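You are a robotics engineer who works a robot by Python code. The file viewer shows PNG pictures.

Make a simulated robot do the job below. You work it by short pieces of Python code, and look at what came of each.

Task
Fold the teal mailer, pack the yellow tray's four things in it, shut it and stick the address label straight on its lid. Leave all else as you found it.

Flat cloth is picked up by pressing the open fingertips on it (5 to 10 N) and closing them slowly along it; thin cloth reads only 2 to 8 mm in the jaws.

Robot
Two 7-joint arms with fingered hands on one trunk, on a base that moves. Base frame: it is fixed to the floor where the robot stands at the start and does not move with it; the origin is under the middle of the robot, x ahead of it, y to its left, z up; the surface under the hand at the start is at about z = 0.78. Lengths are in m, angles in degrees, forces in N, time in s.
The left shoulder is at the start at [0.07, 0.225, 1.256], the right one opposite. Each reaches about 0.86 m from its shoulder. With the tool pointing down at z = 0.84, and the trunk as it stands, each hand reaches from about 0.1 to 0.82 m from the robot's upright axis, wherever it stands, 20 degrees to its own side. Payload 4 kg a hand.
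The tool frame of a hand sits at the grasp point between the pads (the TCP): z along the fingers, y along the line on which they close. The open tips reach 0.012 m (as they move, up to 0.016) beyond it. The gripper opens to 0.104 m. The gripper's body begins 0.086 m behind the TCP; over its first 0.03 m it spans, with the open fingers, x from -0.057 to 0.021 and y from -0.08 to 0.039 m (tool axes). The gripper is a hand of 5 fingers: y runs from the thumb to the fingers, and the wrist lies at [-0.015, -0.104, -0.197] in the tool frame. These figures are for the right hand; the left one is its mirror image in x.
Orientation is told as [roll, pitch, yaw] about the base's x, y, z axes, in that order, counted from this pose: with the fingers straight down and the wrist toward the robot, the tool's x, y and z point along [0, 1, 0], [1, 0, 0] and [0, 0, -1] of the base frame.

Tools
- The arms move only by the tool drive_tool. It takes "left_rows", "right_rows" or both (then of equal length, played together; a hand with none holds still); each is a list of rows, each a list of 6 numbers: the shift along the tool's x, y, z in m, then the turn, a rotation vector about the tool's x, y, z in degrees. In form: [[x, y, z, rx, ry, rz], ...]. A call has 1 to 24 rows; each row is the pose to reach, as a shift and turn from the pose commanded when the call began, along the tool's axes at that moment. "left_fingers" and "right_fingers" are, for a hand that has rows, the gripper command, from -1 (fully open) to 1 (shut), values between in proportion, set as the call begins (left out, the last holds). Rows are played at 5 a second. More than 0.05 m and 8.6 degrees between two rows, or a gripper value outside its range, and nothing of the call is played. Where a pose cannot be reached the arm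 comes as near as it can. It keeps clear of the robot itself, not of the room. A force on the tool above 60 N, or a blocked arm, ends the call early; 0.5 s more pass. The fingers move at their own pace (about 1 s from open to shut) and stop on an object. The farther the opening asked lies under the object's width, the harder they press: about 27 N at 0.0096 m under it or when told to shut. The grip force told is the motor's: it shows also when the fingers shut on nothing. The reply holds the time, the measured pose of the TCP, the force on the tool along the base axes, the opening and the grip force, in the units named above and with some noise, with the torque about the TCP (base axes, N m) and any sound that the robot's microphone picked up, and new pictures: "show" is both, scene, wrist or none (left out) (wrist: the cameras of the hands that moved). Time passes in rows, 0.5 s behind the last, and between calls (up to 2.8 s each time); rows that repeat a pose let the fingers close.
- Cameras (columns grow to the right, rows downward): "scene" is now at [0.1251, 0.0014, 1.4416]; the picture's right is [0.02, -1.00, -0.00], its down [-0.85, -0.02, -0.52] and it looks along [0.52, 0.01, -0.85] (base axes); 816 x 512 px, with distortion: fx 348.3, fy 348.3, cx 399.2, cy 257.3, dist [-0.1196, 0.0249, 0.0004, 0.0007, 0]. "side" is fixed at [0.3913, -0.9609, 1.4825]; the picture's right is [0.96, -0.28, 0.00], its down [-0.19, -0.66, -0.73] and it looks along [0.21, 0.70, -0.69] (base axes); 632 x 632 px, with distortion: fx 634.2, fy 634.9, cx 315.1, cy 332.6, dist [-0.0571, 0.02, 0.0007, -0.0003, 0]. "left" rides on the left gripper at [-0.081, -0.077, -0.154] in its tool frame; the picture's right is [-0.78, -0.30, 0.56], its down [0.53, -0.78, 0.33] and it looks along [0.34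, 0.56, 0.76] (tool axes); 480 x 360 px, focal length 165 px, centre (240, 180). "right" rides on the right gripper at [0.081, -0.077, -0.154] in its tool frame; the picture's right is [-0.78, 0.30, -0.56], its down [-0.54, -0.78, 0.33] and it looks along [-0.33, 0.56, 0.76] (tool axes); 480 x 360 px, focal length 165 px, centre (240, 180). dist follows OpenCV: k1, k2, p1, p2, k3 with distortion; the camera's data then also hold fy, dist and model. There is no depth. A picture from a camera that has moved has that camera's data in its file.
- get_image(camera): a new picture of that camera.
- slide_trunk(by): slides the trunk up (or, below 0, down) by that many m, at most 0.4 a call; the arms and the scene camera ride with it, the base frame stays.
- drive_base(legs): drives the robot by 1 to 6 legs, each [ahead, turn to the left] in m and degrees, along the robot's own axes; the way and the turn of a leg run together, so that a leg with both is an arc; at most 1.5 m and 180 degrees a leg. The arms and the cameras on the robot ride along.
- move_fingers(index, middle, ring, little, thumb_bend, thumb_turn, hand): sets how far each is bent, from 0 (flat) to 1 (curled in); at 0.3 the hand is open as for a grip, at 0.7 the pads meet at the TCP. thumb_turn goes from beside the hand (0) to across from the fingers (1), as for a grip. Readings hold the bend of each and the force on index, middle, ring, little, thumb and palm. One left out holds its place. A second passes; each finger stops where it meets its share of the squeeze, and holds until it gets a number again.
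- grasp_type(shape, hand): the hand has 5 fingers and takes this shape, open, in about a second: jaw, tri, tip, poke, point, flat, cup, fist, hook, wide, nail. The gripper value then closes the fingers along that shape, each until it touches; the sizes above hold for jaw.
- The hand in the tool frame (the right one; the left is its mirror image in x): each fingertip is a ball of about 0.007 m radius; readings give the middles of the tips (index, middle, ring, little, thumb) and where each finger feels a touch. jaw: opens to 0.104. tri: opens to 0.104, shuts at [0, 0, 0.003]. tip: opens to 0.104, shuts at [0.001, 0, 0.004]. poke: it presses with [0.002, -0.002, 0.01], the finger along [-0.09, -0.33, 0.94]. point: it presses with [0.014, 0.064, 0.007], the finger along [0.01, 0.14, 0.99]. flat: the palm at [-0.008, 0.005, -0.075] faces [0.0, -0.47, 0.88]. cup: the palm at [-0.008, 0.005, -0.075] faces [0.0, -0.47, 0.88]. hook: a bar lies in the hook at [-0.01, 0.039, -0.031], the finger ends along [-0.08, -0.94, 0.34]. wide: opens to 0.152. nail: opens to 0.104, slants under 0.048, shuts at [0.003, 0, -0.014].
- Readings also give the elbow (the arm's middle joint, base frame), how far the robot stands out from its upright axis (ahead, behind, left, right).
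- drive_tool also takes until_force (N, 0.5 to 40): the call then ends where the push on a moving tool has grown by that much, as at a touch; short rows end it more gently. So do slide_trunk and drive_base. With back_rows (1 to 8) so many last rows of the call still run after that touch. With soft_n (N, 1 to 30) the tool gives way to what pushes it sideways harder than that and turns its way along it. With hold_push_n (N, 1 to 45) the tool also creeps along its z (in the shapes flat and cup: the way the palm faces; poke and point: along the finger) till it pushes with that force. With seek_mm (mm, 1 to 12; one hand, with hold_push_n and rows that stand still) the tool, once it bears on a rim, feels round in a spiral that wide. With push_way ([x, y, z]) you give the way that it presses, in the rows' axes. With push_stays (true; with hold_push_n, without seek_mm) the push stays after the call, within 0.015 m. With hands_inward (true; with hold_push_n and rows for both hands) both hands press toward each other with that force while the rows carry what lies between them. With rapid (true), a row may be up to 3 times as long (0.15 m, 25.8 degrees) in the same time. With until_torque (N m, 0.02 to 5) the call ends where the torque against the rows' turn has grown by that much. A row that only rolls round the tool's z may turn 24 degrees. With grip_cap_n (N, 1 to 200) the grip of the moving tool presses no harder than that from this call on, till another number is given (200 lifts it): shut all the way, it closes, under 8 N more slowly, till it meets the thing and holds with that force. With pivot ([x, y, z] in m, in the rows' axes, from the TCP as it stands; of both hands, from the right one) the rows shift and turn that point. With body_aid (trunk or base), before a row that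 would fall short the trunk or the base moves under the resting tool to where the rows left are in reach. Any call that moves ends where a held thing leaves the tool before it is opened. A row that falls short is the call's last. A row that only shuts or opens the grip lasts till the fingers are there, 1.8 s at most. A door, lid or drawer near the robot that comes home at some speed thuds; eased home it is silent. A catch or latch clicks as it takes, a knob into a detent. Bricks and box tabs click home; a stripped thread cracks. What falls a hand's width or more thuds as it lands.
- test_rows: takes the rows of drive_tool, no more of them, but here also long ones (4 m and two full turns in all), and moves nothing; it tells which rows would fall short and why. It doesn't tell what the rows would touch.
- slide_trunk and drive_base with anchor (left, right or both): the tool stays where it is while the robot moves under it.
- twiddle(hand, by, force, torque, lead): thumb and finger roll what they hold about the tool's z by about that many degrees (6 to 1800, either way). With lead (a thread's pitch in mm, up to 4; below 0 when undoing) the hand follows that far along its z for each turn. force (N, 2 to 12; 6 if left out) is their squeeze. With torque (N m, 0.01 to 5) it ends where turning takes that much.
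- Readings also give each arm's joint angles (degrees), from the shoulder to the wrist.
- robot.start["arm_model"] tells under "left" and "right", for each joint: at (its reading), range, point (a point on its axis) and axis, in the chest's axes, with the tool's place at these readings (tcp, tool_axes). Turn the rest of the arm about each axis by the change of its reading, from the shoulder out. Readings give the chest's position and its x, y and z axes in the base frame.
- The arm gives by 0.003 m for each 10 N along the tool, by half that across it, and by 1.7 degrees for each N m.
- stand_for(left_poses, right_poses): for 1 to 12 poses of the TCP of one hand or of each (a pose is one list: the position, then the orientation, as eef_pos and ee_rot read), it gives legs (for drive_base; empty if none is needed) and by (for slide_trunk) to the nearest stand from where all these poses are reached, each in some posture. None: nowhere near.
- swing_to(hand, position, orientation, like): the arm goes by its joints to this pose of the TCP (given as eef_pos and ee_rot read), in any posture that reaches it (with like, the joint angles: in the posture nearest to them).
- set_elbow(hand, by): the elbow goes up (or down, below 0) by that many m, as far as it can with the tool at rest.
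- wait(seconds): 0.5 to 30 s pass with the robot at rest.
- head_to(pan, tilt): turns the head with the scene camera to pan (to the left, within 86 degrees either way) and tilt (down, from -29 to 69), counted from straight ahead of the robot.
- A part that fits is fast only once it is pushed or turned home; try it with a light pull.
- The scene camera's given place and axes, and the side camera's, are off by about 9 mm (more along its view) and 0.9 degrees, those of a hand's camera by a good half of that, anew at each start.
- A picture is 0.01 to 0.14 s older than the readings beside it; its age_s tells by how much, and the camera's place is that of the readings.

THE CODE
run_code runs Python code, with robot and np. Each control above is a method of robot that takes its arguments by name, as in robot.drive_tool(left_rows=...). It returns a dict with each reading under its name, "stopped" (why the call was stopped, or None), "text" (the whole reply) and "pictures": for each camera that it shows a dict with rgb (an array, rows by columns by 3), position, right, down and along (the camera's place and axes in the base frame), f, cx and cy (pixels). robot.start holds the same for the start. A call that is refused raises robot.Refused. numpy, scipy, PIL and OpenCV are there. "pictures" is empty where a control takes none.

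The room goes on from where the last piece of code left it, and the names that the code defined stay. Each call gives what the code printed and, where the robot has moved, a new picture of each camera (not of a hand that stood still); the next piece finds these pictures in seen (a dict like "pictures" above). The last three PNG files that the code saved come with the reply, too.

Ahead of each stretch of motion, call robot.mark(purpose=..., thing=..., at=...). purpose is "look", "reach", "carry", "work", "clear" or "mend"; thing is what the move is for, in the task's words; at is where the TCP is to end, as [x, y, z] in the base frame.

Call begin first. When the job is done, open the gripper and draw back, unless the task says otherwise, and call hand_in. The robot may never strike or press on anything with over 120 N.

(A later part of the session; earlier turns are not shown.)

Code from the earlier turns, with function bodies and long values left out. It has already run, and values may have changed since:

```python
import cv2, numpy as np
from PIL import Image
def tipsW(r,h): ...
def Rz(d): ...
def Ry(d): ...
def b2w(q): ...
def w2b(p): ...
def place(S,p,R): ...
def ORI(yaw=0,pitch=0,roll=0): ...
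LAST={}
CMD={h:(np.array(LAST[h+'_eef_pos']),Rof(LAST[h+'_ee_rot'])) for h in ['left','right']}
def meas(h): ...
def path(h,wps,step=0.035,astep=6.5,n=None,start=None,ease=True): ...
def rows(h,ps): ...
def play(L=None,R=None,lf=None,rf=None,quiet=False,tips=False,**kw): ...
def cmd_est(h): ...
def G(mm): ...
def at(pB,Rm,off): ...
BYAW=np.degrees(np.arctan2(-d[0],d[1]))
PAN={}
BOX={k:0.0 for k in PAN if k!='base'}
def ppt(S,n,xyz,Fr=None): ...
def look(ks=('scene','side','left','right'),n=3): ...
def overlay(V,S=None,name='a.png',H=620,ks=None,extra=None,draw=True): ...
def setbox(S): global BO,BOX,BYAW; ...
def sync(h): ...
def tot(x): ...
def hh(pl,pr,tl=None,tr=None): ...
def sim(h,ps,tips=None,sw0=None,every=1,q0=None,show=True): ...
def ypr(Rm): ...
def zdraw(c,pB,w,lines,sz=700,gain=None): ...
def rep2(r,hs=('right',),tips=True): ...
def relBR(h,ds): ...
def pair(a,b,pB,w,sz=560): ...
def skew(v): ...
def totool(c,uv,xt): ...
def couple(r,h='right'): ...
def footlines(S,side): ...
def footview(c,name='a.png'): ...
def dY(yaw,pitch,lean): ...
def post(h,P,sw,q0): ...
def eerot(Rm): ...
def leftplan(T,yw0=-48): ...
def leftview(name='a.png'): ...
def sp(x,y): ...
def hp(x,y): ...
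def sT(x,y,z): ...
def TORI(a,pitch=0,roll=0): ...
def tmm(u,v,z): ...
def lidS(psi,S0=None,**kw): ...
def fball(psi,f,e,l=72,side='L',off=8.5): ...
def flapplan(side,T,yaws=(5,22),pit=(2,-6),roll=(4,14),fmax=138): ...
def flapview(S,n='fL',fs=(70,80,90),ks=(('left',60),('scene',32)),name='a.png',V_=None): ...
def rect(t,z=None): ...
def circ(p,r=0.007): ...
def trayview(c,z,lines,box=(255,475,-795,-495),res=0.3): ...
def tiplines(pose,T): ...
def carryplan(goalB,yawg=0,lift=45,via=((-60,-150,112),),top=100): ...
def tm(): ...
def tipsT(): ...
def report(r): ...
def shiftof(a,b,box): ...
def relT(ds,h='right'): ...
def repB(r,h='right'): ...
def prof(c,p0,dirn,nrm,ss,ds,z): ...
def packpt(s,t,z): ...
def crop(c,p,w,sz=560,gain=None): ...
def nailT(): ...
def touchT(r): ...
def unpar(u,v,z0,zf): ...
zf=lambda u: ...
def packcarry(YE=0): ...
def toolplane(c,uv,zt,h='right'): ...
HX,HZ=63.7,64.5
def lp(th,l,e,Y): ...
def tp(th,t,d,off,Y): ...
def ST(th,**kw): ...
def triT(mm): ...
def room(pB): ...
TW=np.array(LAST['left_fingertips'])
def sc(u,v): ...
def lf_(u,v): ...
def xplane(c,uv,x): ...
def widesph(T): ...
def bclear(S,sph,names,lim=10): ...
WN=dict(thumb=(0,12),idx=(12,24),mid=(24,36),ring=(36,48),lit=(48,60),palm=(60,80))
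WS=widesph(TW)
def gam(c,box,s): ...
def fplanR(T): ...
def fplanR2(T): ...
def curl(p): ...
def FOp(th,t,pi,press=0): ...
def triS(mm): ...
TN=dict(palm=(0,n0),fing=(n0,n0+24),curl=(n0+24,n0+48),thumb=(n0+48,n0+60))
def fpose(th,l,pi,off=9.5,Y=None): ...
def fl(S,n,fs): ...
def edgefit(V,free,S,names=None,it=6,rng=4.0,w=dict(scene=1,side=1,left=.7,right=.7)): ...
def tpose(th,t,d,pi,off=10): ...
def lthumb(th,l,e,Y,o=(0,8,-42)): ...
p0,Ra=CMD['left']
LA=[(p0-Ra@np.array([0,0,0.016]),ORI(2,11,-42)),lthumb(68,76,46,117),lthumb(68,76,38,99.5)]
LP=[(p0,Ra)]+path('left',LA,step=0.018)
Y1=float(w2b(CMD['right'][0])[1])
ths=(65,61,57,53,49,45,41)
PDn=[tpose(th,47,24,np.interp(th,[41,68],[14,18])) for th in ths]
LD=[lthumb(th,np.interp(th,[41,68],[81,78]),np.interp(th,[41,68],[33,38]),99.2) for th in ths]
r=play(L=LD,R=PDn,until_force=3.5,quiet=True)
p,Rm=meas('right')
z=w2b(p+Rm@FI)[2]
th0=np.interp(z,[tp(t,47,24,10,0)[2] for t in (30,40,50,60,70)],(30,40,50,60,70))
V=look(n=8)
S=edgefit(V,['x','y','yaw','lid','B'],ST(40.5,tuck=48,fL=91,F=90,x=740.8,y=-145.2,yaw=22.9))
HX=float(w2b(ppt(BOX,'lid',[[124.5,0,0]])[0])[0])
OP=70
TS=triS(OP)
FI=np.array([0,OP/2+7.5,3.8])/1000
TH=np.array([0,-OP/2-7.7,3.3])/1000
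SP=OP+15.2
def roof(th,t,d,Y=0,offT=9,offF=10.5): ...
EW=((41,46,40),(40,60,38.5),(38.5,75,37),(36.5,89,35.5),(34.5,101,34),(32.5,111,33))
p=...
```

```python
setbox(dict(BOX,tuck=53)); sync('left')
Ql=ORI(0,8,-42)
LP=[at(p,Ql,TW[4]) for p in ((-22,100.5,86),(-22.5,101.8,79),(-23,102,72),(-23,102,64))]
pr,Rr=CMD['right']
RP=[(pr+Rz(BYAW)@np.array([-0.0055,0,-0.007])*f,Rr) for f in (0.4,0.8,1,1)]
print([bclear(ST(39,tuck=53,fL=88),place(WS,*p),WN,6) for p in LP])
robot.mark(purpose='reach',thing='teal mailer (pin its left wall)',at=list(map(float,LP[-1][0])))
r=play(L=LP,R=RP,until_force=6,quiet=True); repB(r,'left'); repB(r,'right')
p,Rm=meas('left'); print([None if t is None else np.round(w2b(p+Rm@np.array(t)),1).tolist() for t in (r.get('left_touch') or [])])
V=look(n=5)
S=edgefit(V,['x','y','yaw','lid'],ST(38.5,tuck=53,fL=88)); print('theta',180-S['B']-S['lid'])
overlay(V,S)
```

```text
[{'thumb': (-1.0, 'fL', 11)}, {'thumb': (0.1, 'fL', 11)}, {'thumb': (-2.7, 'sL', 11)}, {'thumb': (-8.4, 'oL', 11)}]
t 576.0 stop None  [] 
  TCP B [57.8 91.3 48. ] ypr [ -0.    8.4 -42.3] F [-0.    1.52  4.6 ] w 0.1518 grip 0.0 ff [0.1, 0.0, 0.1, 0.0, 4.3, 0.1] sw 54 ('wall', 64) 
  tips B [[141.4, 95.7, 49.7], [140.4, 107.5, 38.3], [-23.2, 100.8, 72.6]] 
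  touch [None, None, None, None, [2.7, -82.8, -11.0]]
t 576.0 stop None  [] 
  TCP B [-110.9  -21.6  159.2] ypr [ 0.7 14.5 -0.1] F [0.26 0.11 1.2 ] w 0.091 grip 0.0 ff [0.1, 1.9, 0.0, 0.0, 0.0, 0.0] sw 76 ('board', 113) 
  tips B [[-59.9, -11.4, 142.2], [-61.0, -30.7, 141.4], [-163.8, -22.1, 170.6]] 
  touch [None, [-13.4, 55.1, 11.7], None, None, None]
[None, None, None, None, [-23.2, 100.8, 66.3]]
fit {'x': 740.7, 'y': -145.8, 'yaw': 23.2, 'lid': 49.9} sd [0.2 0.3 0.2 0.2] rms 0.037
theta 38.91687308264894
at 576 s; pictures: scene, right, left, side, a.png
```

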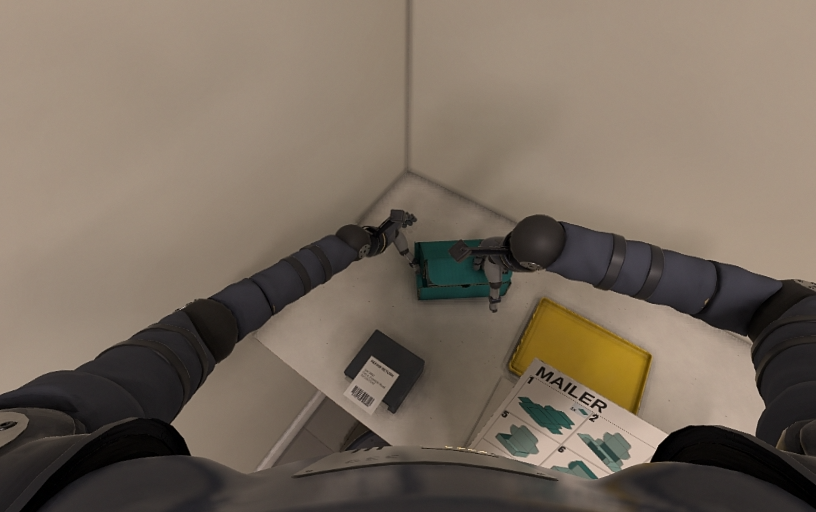

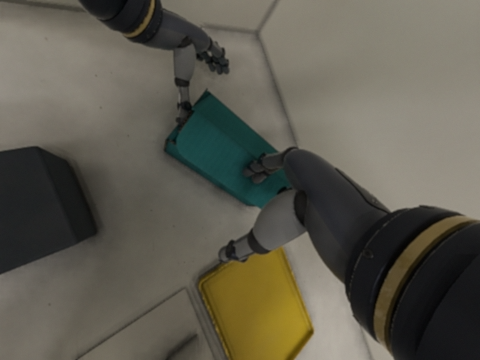

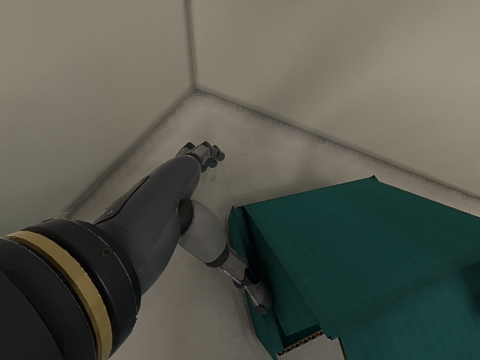

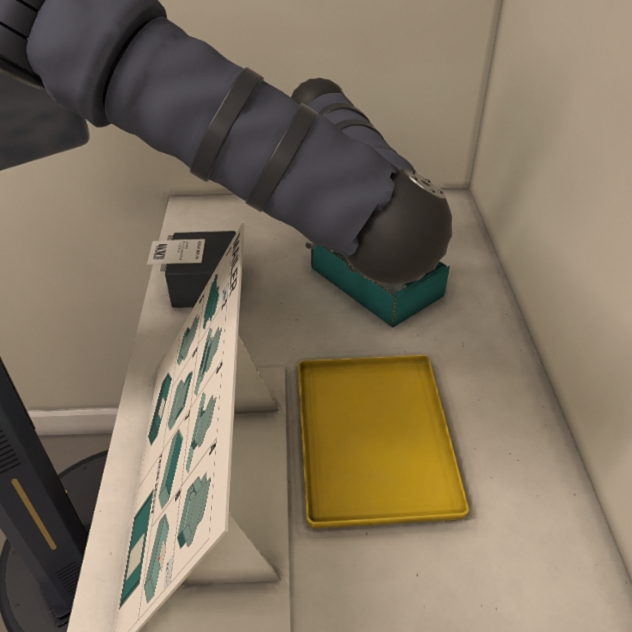

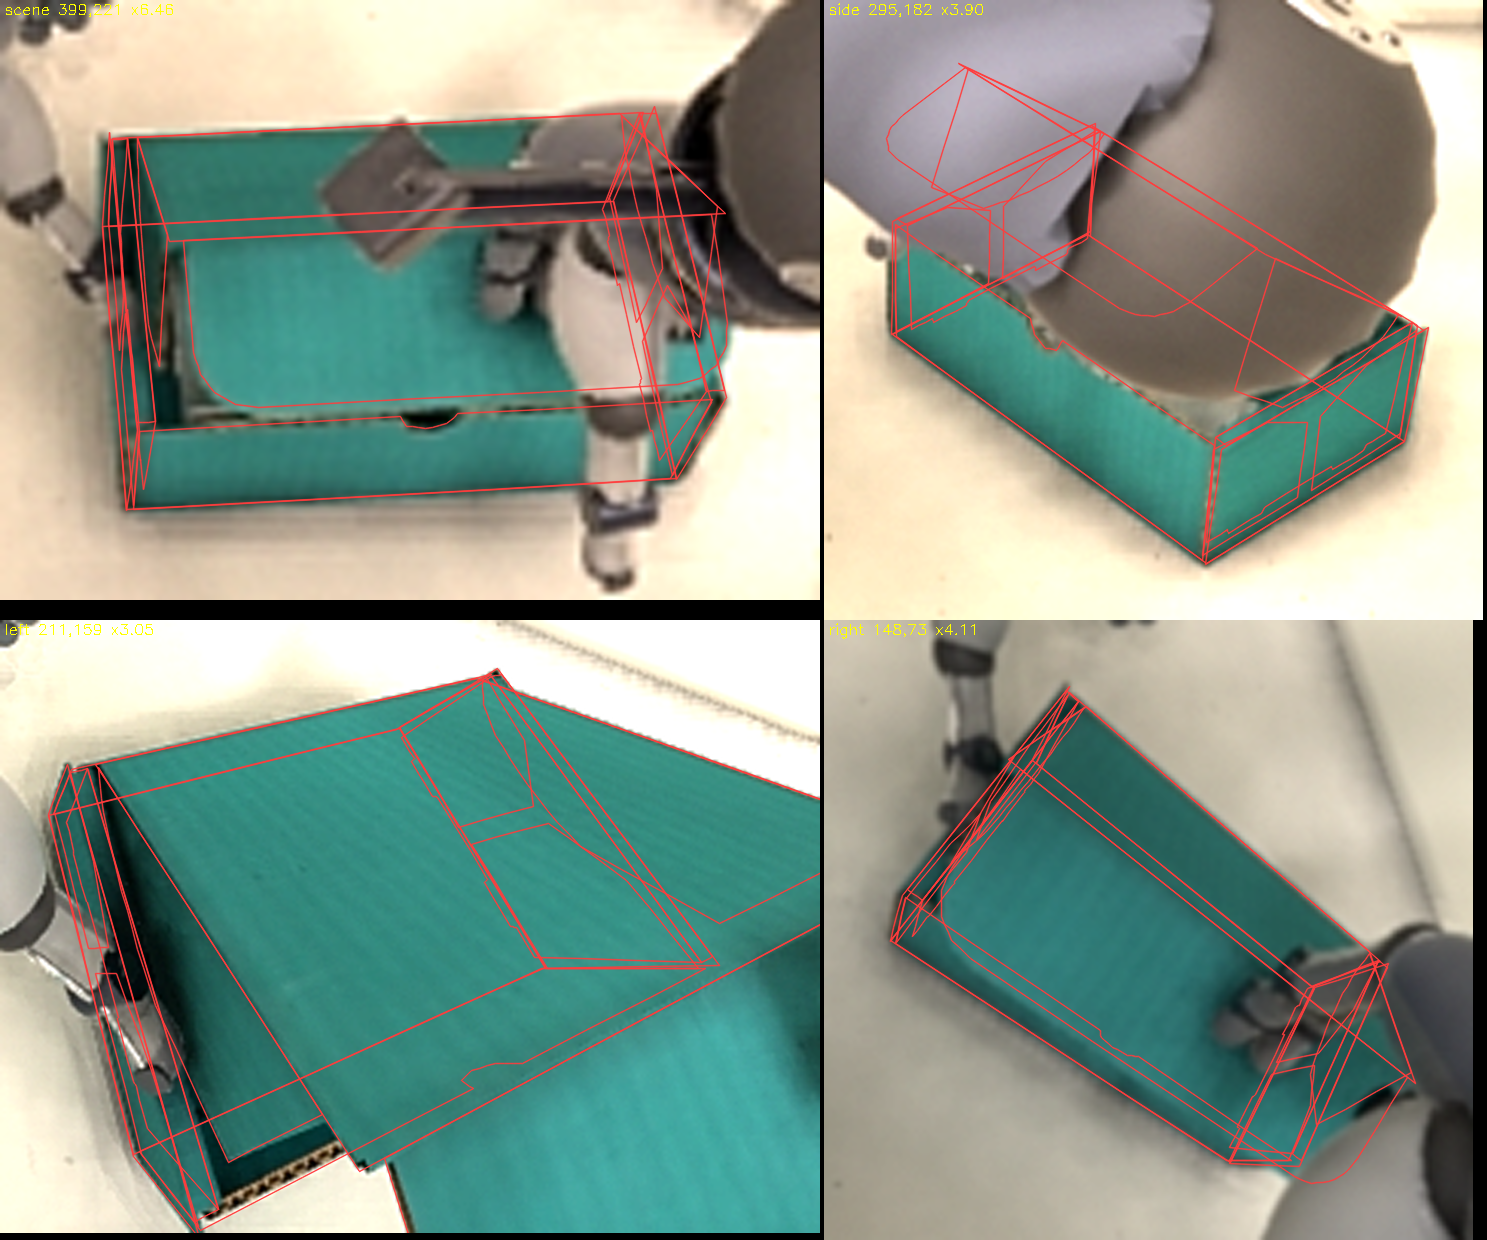

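```python
setbox(dict(S,tuck=46)); HX=float(w2b(ppt(BOX,'lid',[[124.5,0,0]])[0])[0])
OP=66; TS=triS(OP); FI=np.array([0,OP/2+7.5,3.8])/1000; TH=np.array([0,-OP/2-7.7,3.3])/1000; SP=OP+15.2
def fing(pB,pi): return at(pB,ORI(0,pi,0),FI)
W4=[fing(tp(38,52,30,10,-19),15),fing(tp(38,48,8,10.3,-14),17),fing(lp(38.5,118,-10.5,-10),19),fing(lp(39,100,-10.5,-5),20),fing(lp(39.5,84,-10.5,0),19)]
EW=((39.5,52,39.5),(39,64,38.5),(38,77,37),(36.5,90,35.5),(34.5,101,34),(32.5,110,33))
WE=[roof(*e)[0] for e in EW]
P=W4+WE
for p,e in zip(P,[(38,52),(38,48),(38.5,44),(39,44),(39.5,44)]+[e[:2] for e in EW]): print(np.round(w2b(p[0])),ypr(p[1])[1],'fing',np.round(w2b(p[0]+p[1]@FI)),'thumb',np.round(w2b(p[0]+p[1]@TH)),bclear(ST(e[0],tuck=e[1]),place(TS,*p),TN,9),hh(meas('left'),p,None,triT(OP))[0])
o=sim('right',P,triT(OP),every=3)
rr=np.array(rows('right',P)); print(np.round(np.linalg.norm(np.diff(np.vstack([np.zeros(6),rr]),axis=0)[:,:3],axis=1)*1000),np.round(np.linalg.norm(np.diff(np.vstack([np.zeros(6),rr]),axis=0)[:,3:],axis=1),1))
```

```text
[-104.  -19.  155.] 15.0 fing [-66. -19. 141.] thumb [-144.  -19.  162.] {'fing': (1.7, 'tuck', 11)} 123
[-81. -14. 162.] 17.0 fing [-44. -14. 147.] thumb [-121.  -14.  171.] {'fing': (2.0, 'tuck', 11)} 111
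[-63. -10. 163.] 19.0 fing [-26. -10. 146.] thumb [-102.  -10.  173.] {'fing': (2.2, 'lid', 23)} 105
[-48.  -5. 153.] 20.0 fing [-11.  -5. 136.] thumb [-87.  -5. 164.] {'fing': (2.2, 'lid', 23)} 92
[-35.   0. 143.] 19.0 fing [  2.   0. 126.] thumb [-75.   0. 153.] {'fing': (2.2, 'lid', 11), 'thumb': (6.6, 'tuck', 11)} 77
[-32.   0. 135.] 13.1 fing [  6.  -0. 122.] thumb [-73.   0. 141.] {'fing': (1.8, 'lid', 11), 'thumb': (-0.2, 'tuck', 11)} 78
[-31.  -0. 129.] 8.5 fing [  9.  -0. 119.] thumb [-71.  -0. 132.] {'fing': (1.8, 'lid', 23), 'thumb': (-0.2, 'tuck', 11)} 81
[-28.  -0. 122.] 4.7 fing [ 12.  -0. 115.] thumb [-68.  -0. 122.] {'fing': (1.8, 'lid', 11), 'thumb': (-0.2, 'tuck', 11)} 81
[-23.   0. 114.] 2.0 fing [ 17.   0. 109.] thumb [-64.   0. 112.] {'fing': (1.8, 'lid', 23), 'thumb': (-0.3, 'tuck', 11)} 80
[-19.   0. 108.] 0.3 fing [ 21.   0. 104.] thumb [-60.   0. 105.] {'fing': (1.8, 'lid', 23), 'thumb': (-0.3, 'tuck', 11)} 78
[-16.  -0. 102.] -0.8 fing [25. -0. 99.] thumb [-57.   0.  98.] {'fing': (1.8, 'lid', 23), 'thumb': (-0.3, 'tuck', 11)} 75
   0 [-104.  -19.  155.] e0.000 q [49, 45, -78, 115, 37, -77, 67] sw75 arm ('board', 115) hand ('board', 124)
   3 [-48.  -5. 153.] e0.000 q [54, 36, -76, 99, 46, -77, 58] sw73 arm ('board', 143) hand ('back', 183)
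   6 [-31.  -0. 129.] e0.000 q [50, 37, -78, 101, 31, -69, 65] sw73 arm ('board', 117) hand ('board', 154)
   9 [-19.   0. 108.] e0.000 q [46, 37, -80, 100, 18, -64, 71] sw73 arm ('board', 90) hand ('board', 126)
   10 [-16.  -0. 102.] e0.000 q [45, 36, -80, 99, 16, -62, 71] sw73 arm ('board', 86) hand ('board', 124)
[ 8. 24. 19. 19. 17.  9.  6.  8.  8.  8.  6.] [1.  2.  2.  1.  1.  5.9 4.6 3.8 2.8 1.7 1.1]
at 576 s; pictures: none, as the robot has not moved
```

```python
pl,Rl=CMD['left']
robot.mark(purpose='work',thing='teal mailer: tuck flap in',at=list(map(float,P[-1][0])))
r=play(L=[(pl+[0,0,-0.002],Rl),(pl+[0,0,-0.004],Rl)],R=P,rf=G(OP),quiet=True); repB(r,'right'); repB(r,'left')
p,Rm=meas('right'); print([None if t is None else np.round(w2b(p+Rm@np.array(t)),1).tolist() for t in (r.get('right_touch') or [])])
V=look(n=6)
S=edgefit(V,['x','y','yaw','lid','B'],ST(33,tuck=107,fL=88)); print('theta',180-S['B']-S['lid'])
overlay(V,S)
def tl(S,ts): return [(ppt(dict(S,tuck=t),'tuck',PAN['tuck'][3]),col) for t,col in zip(ts,((0,128,255),(255,255,0),(255,0,0)))]
a=zdraw(V['scene'],(-55,40,80),34,tl(S,(95,103,111)),sz=600); b=zdraw(V['right'],(-55,40,80),60,tl(S,(95,103,111)),sz=600)
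Image.fromarray(np.vstack([a[:595,:1190],b[:595,:1190]])).save('b.png')
```

```text
t 578.9 stop None  [] 
  TCP B [-18.5   1.2 102.3] ypr [ 0.1 -0.8  0. ] F [-2.63  0.47  5.5 ] w 0.0663 grip 2.9 ff [1.0, 3.6, 0.0, 0.1, 4.9, 0.0] sw 73 ('board', 83) 
  tips B [[19.0, 10.1, 98.9], [20.4, -8.3, 100.0], [-61.2, 1.2, 98.5]] 
  touch [[8.3, 34.4, 9.9], [-5.2, 38.5, 11.0], None, None, [0.2, -38.3, 5.4]]
t 578.9 stop None  [] 
  TCP B [57.2 91.  47.6] ypr [ -0.1   9.  -42.1] F [0.41 1.46 9.2 ] w 0.1517 grip 0.0 ff [0.0, 0.0, 0.0, 0.0, 8.7, 0.0] sw 54 ('wall', 66) 
  tips B [[140.8, 95.4, 48.4], [139.7, 107.2, 37.1], [-23.6, 101.3, 72.3]] 
  touch [None, None, None, None, [2.3, -83.1, -9.8]]
[[16.1, 9.6, 92.9], [20.2, -3.9, 91.8], None, None, [-56.7, 1.4, 96.4]]
fit {'x': 741.3, 'y': -145.5, 'yaw': 22.5, 'lid': 56.3, 'B': 91.2} sd [0.1 0.2 0.1 0.4 0.1] rms 0.086
theta 32.455629065630326
at 579 s; pictures: scene, right, side, a.png, b.png
```

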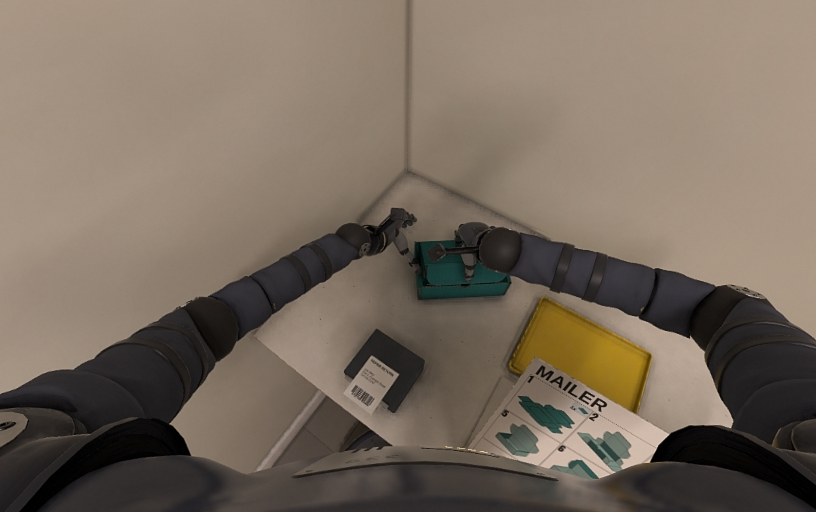

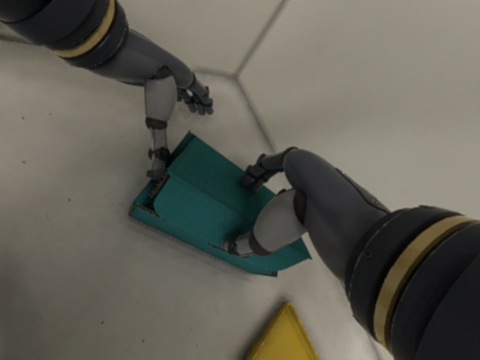

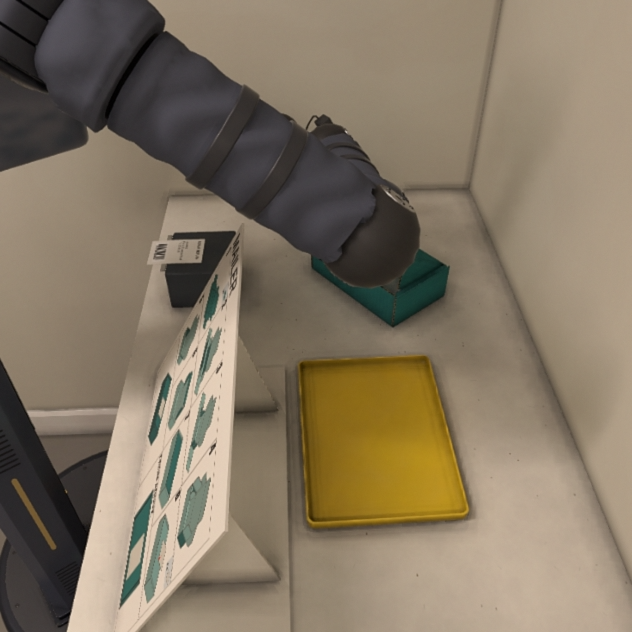

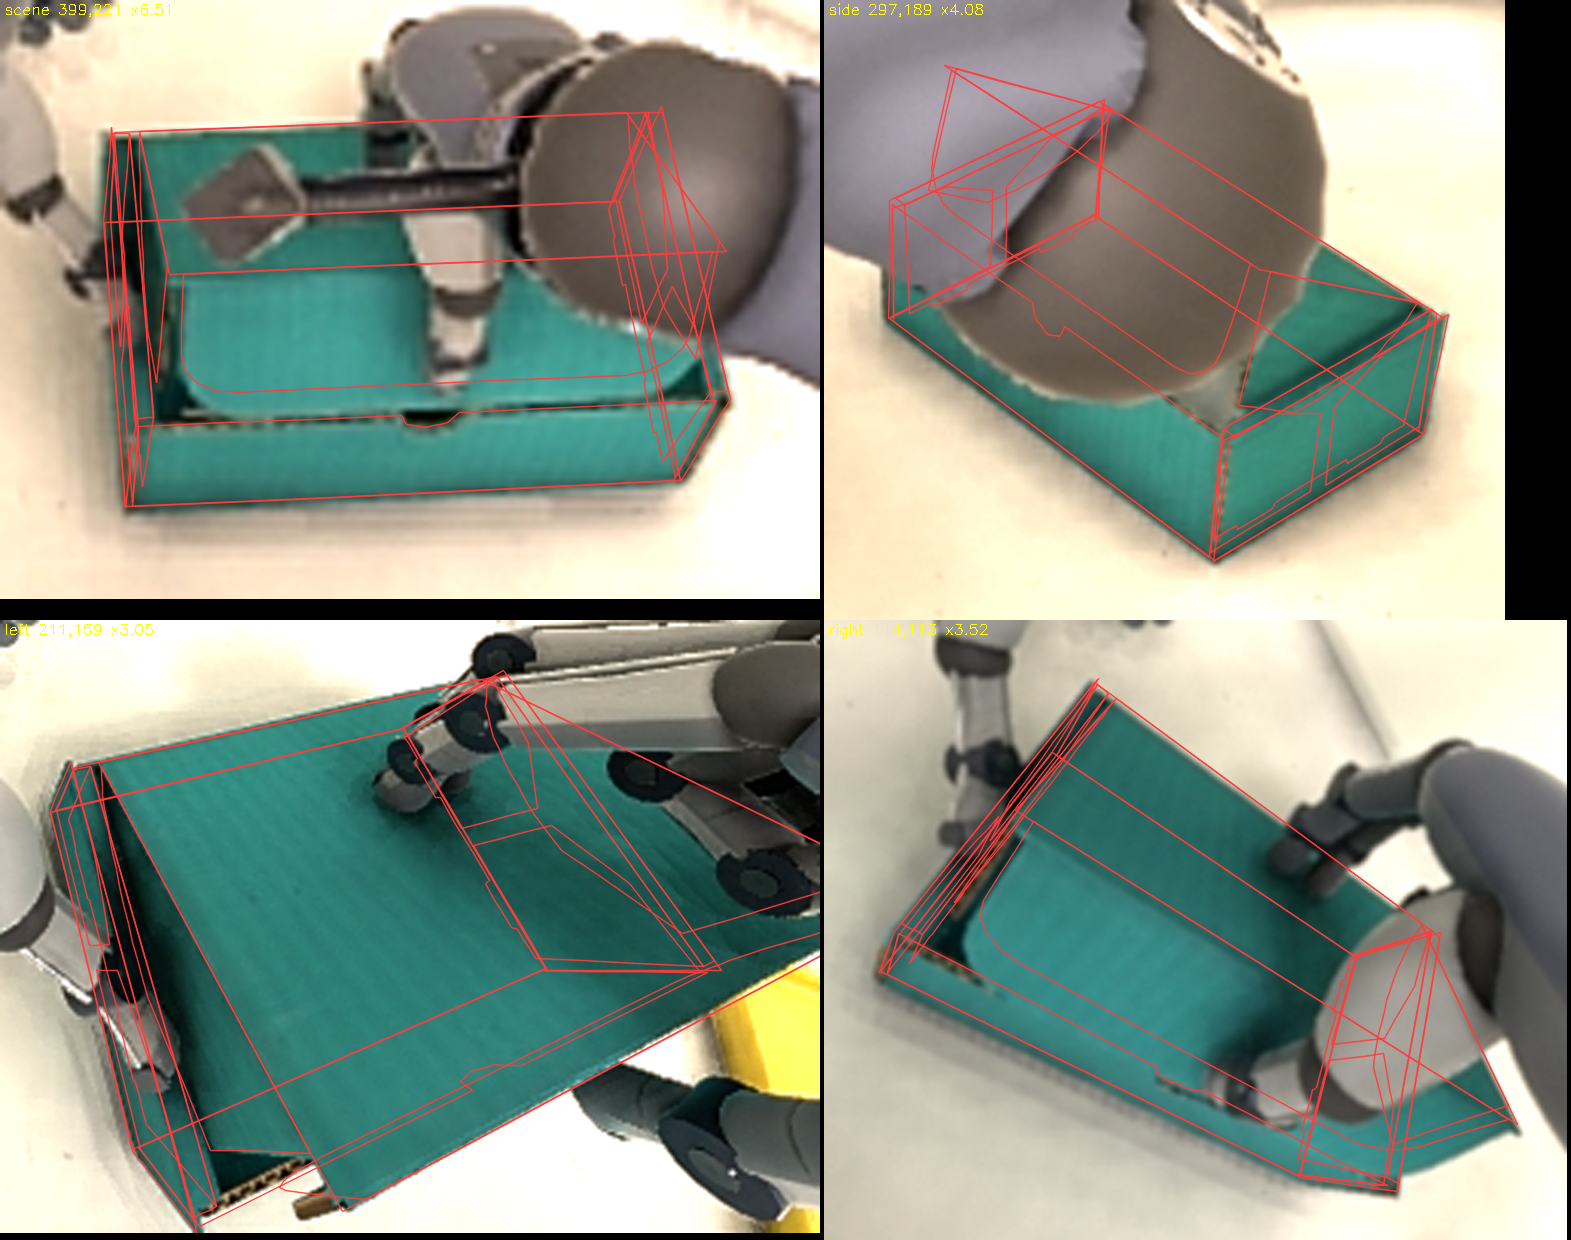

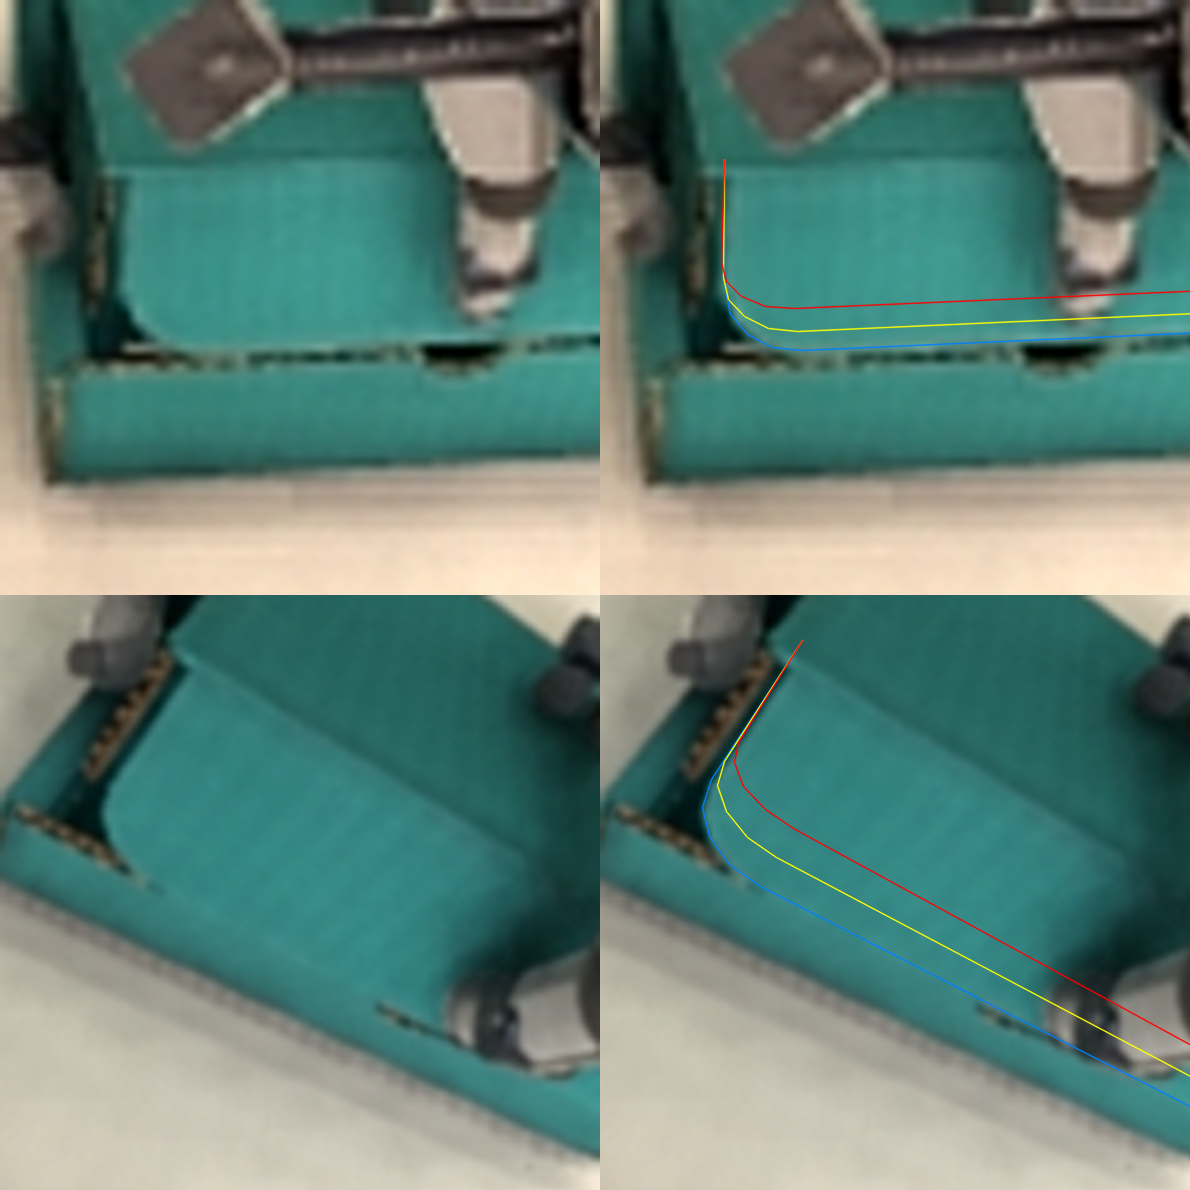

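```python
def shifted(pa,pb,base):
    "apply the move pa->pb to pose base"
    dR=pb[1]@pa[1].T
    return (pb[0]+dR@(base[0]-pa[0]),dR@base[1])
A0=roof(31.7,96,33)[0]; C0=CMD['right']
P=[shifted(A0,roof(31.7,t,d)[0],C0) for t,d in ((104,33),(111,32.5))]
for p in P: print(np.round(w2b(p[0])-w2b(C0[0]),1),ypr(p[1]))
r=play(R=P,quiet=True); repB(r,'right'); repB(r,'left')
p,Rm=meas('right'); print([None if t is None else np.round(w2b(p+Rm@np.array(t)),1).tolist() for t in (r.get('right_touch') or [])])
V=look(n=6)
S=edgefit(V,['x','y','yaw','lid','B'],ST(31.5,tuck=107,fL=88)); print('theta',180-S['B']-S['lid'])
overlay(V,S)
a=zdraw(V['scene'],(-55,40,80),34,tl(S,(100,106,112)),sz=600); b=zdraw(V['right'],(-55,40,80),60,tl(S,(100,106,112)),sz=600)
Image.fromarray(np.vstack([a[:595,:1190],b[:595,:1190]])).save('b.png')
```

```text
[ 3.8  0.  -2.6] [-0.  -1.2  0. ]
[ 7.5  0.  -4.6] [-0.  -0.6  0. ]
t 579.8 stop None  [] 
  TCP B [-13.7   0.3  97.8] ypr [ 0.3 -0.6 -0.2] F [-3.82  0.98  3.8 ] w 0.0665 grip 5.0 ff [0.5, 2.5, 0.0, 0.1, 4.9, 0.1] sw 73 ('board', 85) 
  tips B [[25.5, 9.3, 93.6], [26.5, -9.1, 95.5], [-58.8, -0.5, 94.8]] 
  touch [[8.9, 35.7, 9.8], [-7.6, 38.8, 11.7], None, None, [0.2, -39.5, 3.0]]
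t 579.8 stop None  [] 
  TCP B [56.9 91.7 47.3] ypr [ -0.1   9.  -42.1] F [0.72 0.67 8.  ] w 0.1518 grip 0.1 ff [0.0, 0.0, 0.1, 0.1, 8.3, 0.0] sw 54 ('wall', 66) 
  tips B [[140.5, 96.1, 48.1], [139.4, 107.9, 36.8], [-24.2, 103.3, 71.6]] 
  touch [None, None, None, None, [1.4, -83.3, -10.5]]
[[22.1, 9.4, 88.3], [25.3, -7.1, 86.5], None, None, [-53.1, 0.2, 94.4]]
fit {'x': 741.9, 'y': -145.3, 'yaw': 22.6, 'lid': 55.9, 'B': 91.7} sd [0.1 0.2 0.1 0.3 0.1] rms 0.064
theta 32.39143739678021
at 580 s; pictures: scene, right, side, a.png, b.png
```

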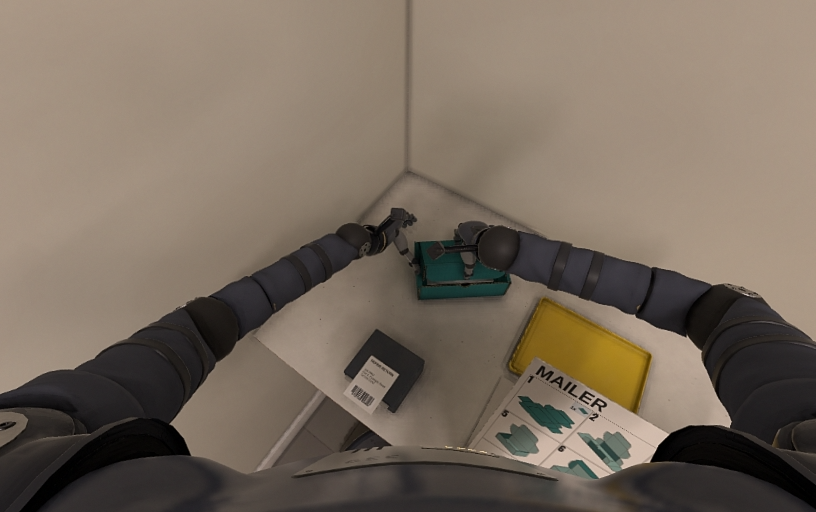

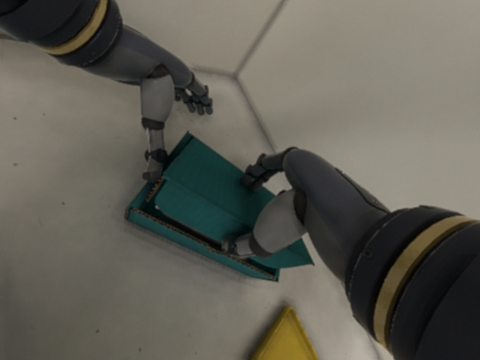

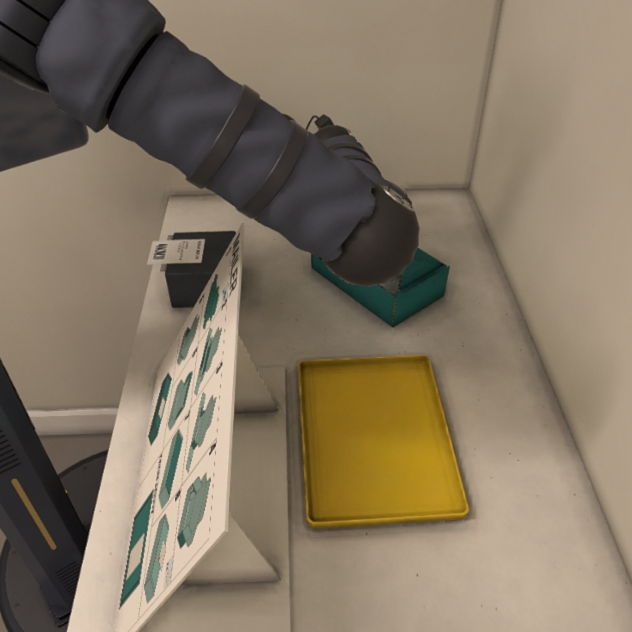

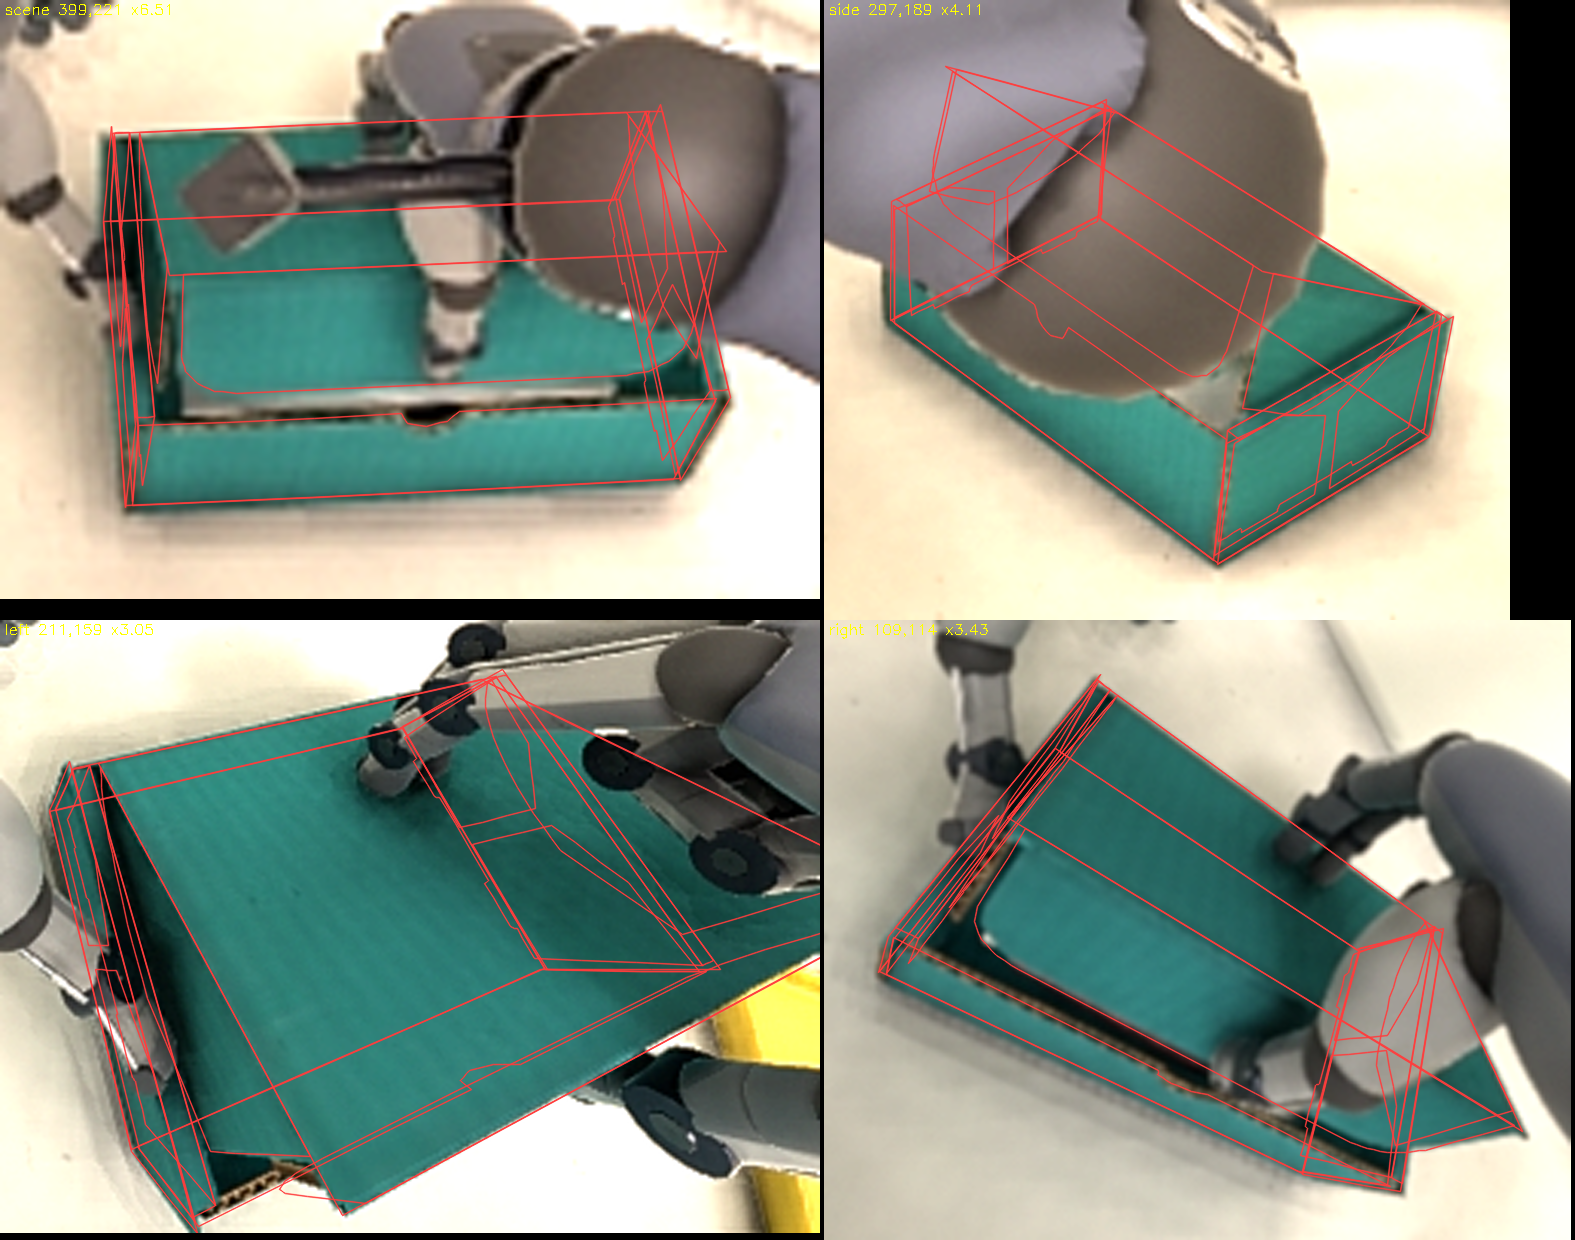

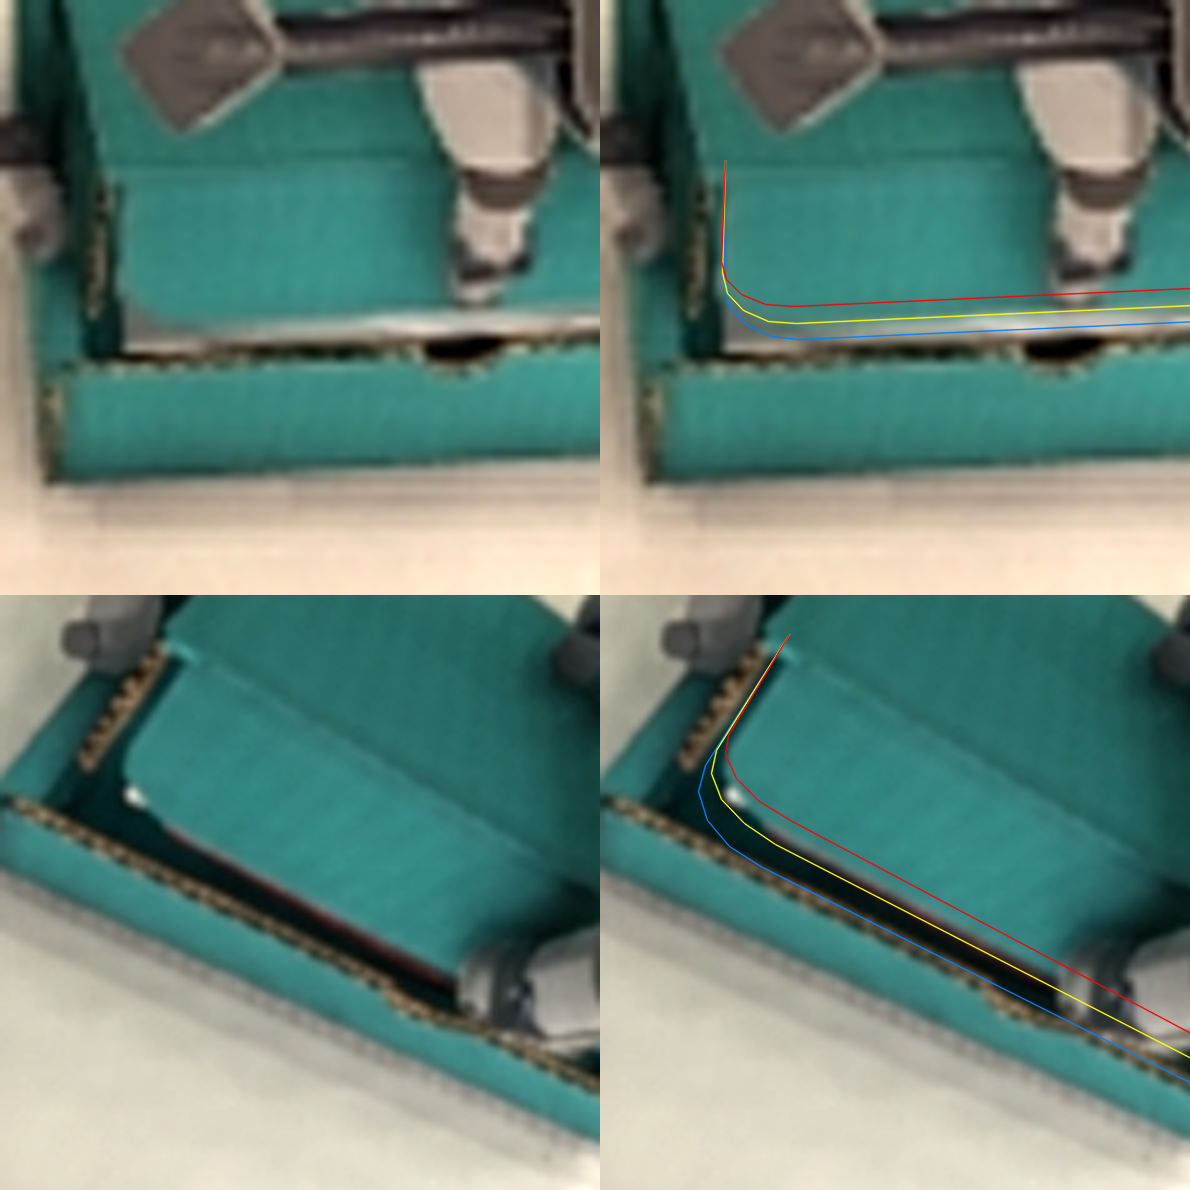

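```python
def about_hinge(pose,deg):
    h=b2w([HX+1,0,HZ]); dR=Rz(BYAW)@Ry(-deg)@Rz(-BYAW); return (h+dR@(pose[0]-h),dR@pose[1])
C0=CMD['right']; P=[about_hinge(C0,a) for a in (3.5,7,10)]
for p in P: print(np.round(w2b(p[0]),1),ypr(p[1]),np.round(w2b(p[0]+p[1]@TH),1))
o=sim('right',P,triT(OP),every=2)
pl,Rl=CMD['left']
r=play(L=[(pl+Rz(BYAW)@np.array([0,-0.0015,0.001]),Rl)],R=P,until_force=6,quiet=True); repB(r,'right'); repB(r,'left')
p,Rm=meas('right'); print([None if t is None else np.round(w2b(p+Rm@np.array(t)),1).tolist() for t in (r.get('right_touch') or [])])
V=look(n=6)
S=edgefit(V,['x','y','yaw','lid','B'],ST(21.5,tuck=108,fL=88)); print('theta',180-S['B']-S['lid'])
overlay(V,S)
```

```text
[-10.2   0.   93.4] [ 0.  -4.1  0. ] [-50.6   0.   87.2]
[-11.9   0.   89. ] [-0.  -7.6  0. ] [-51.8  -0.   80.3]
[-13.1   0.   85.2] [ -0.  -10.6   0. ] [-52.4   0.   74.4]
   0 [-10.   0.  93.] e0.000 q [43, 35, -79, 97, 10, -60, 73] sw72 arm ('board', 75) hand ('board', 116)
   2 [-13.   0.  85.] e0.000 q [39, 36, -79, 98, -2, -58, 79] sw71 arm ('board', 53) hand ('board', 92)
t 581.1 stop None  [] 
  TCP B [-17.6   0.4  84.3] ypr [  0.3 -10.3   0.1] F [-3.52 -1.11  4.  ] w 0.0691 grip 4.5 ff [0.6, 1.7, 0.0, 0.0, 3.5, 0.0] sw 72 ('board', 51) 
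  tips B [[21.0, 8.1, 87.2], [21.7, -8.7, 87.7], [-59.1, -0.9, 73.3]] 
  touch [[7.7, 35.2, 10.3], [-6.7, 39.0, 12.3], None, None, [-0.4, -37.3, 4.1]]
t 581.1 stop None  [] 
  TCP B [56.5 89.5 47.3] ypr [ -0.3   9.  -42.2] F [1.93 1.46 8.7 ] w 0.1518 grip 0.1 ff [0.1, 0.0, 0.1, 0.0, 8.6, 0.0] sw 54 ('wall', 66) 
  tips B [[140.1, 93.6, 48.1], [139.0, 105.4, 36.8], [-24.6, 101.4, 71.5]] 
  touch [None, None, None, None, [3.4, -83.0, -11.4]]
[[18.8, 8.4, 80.5], [23.0, -6.0, 79.2], None, None, [-53.6, -0.2, 73.6]]
fit {'x': 741.2, 'y': -145.4, 'yaw': 22.9, 'lid': 66.1, 'B': 91.8} sd [0.1 0.2 0.1 0.4 0.1] rms 0.046
theta 22.144046290740576
at 581 s; pictures: scene, right, side, a.png
```

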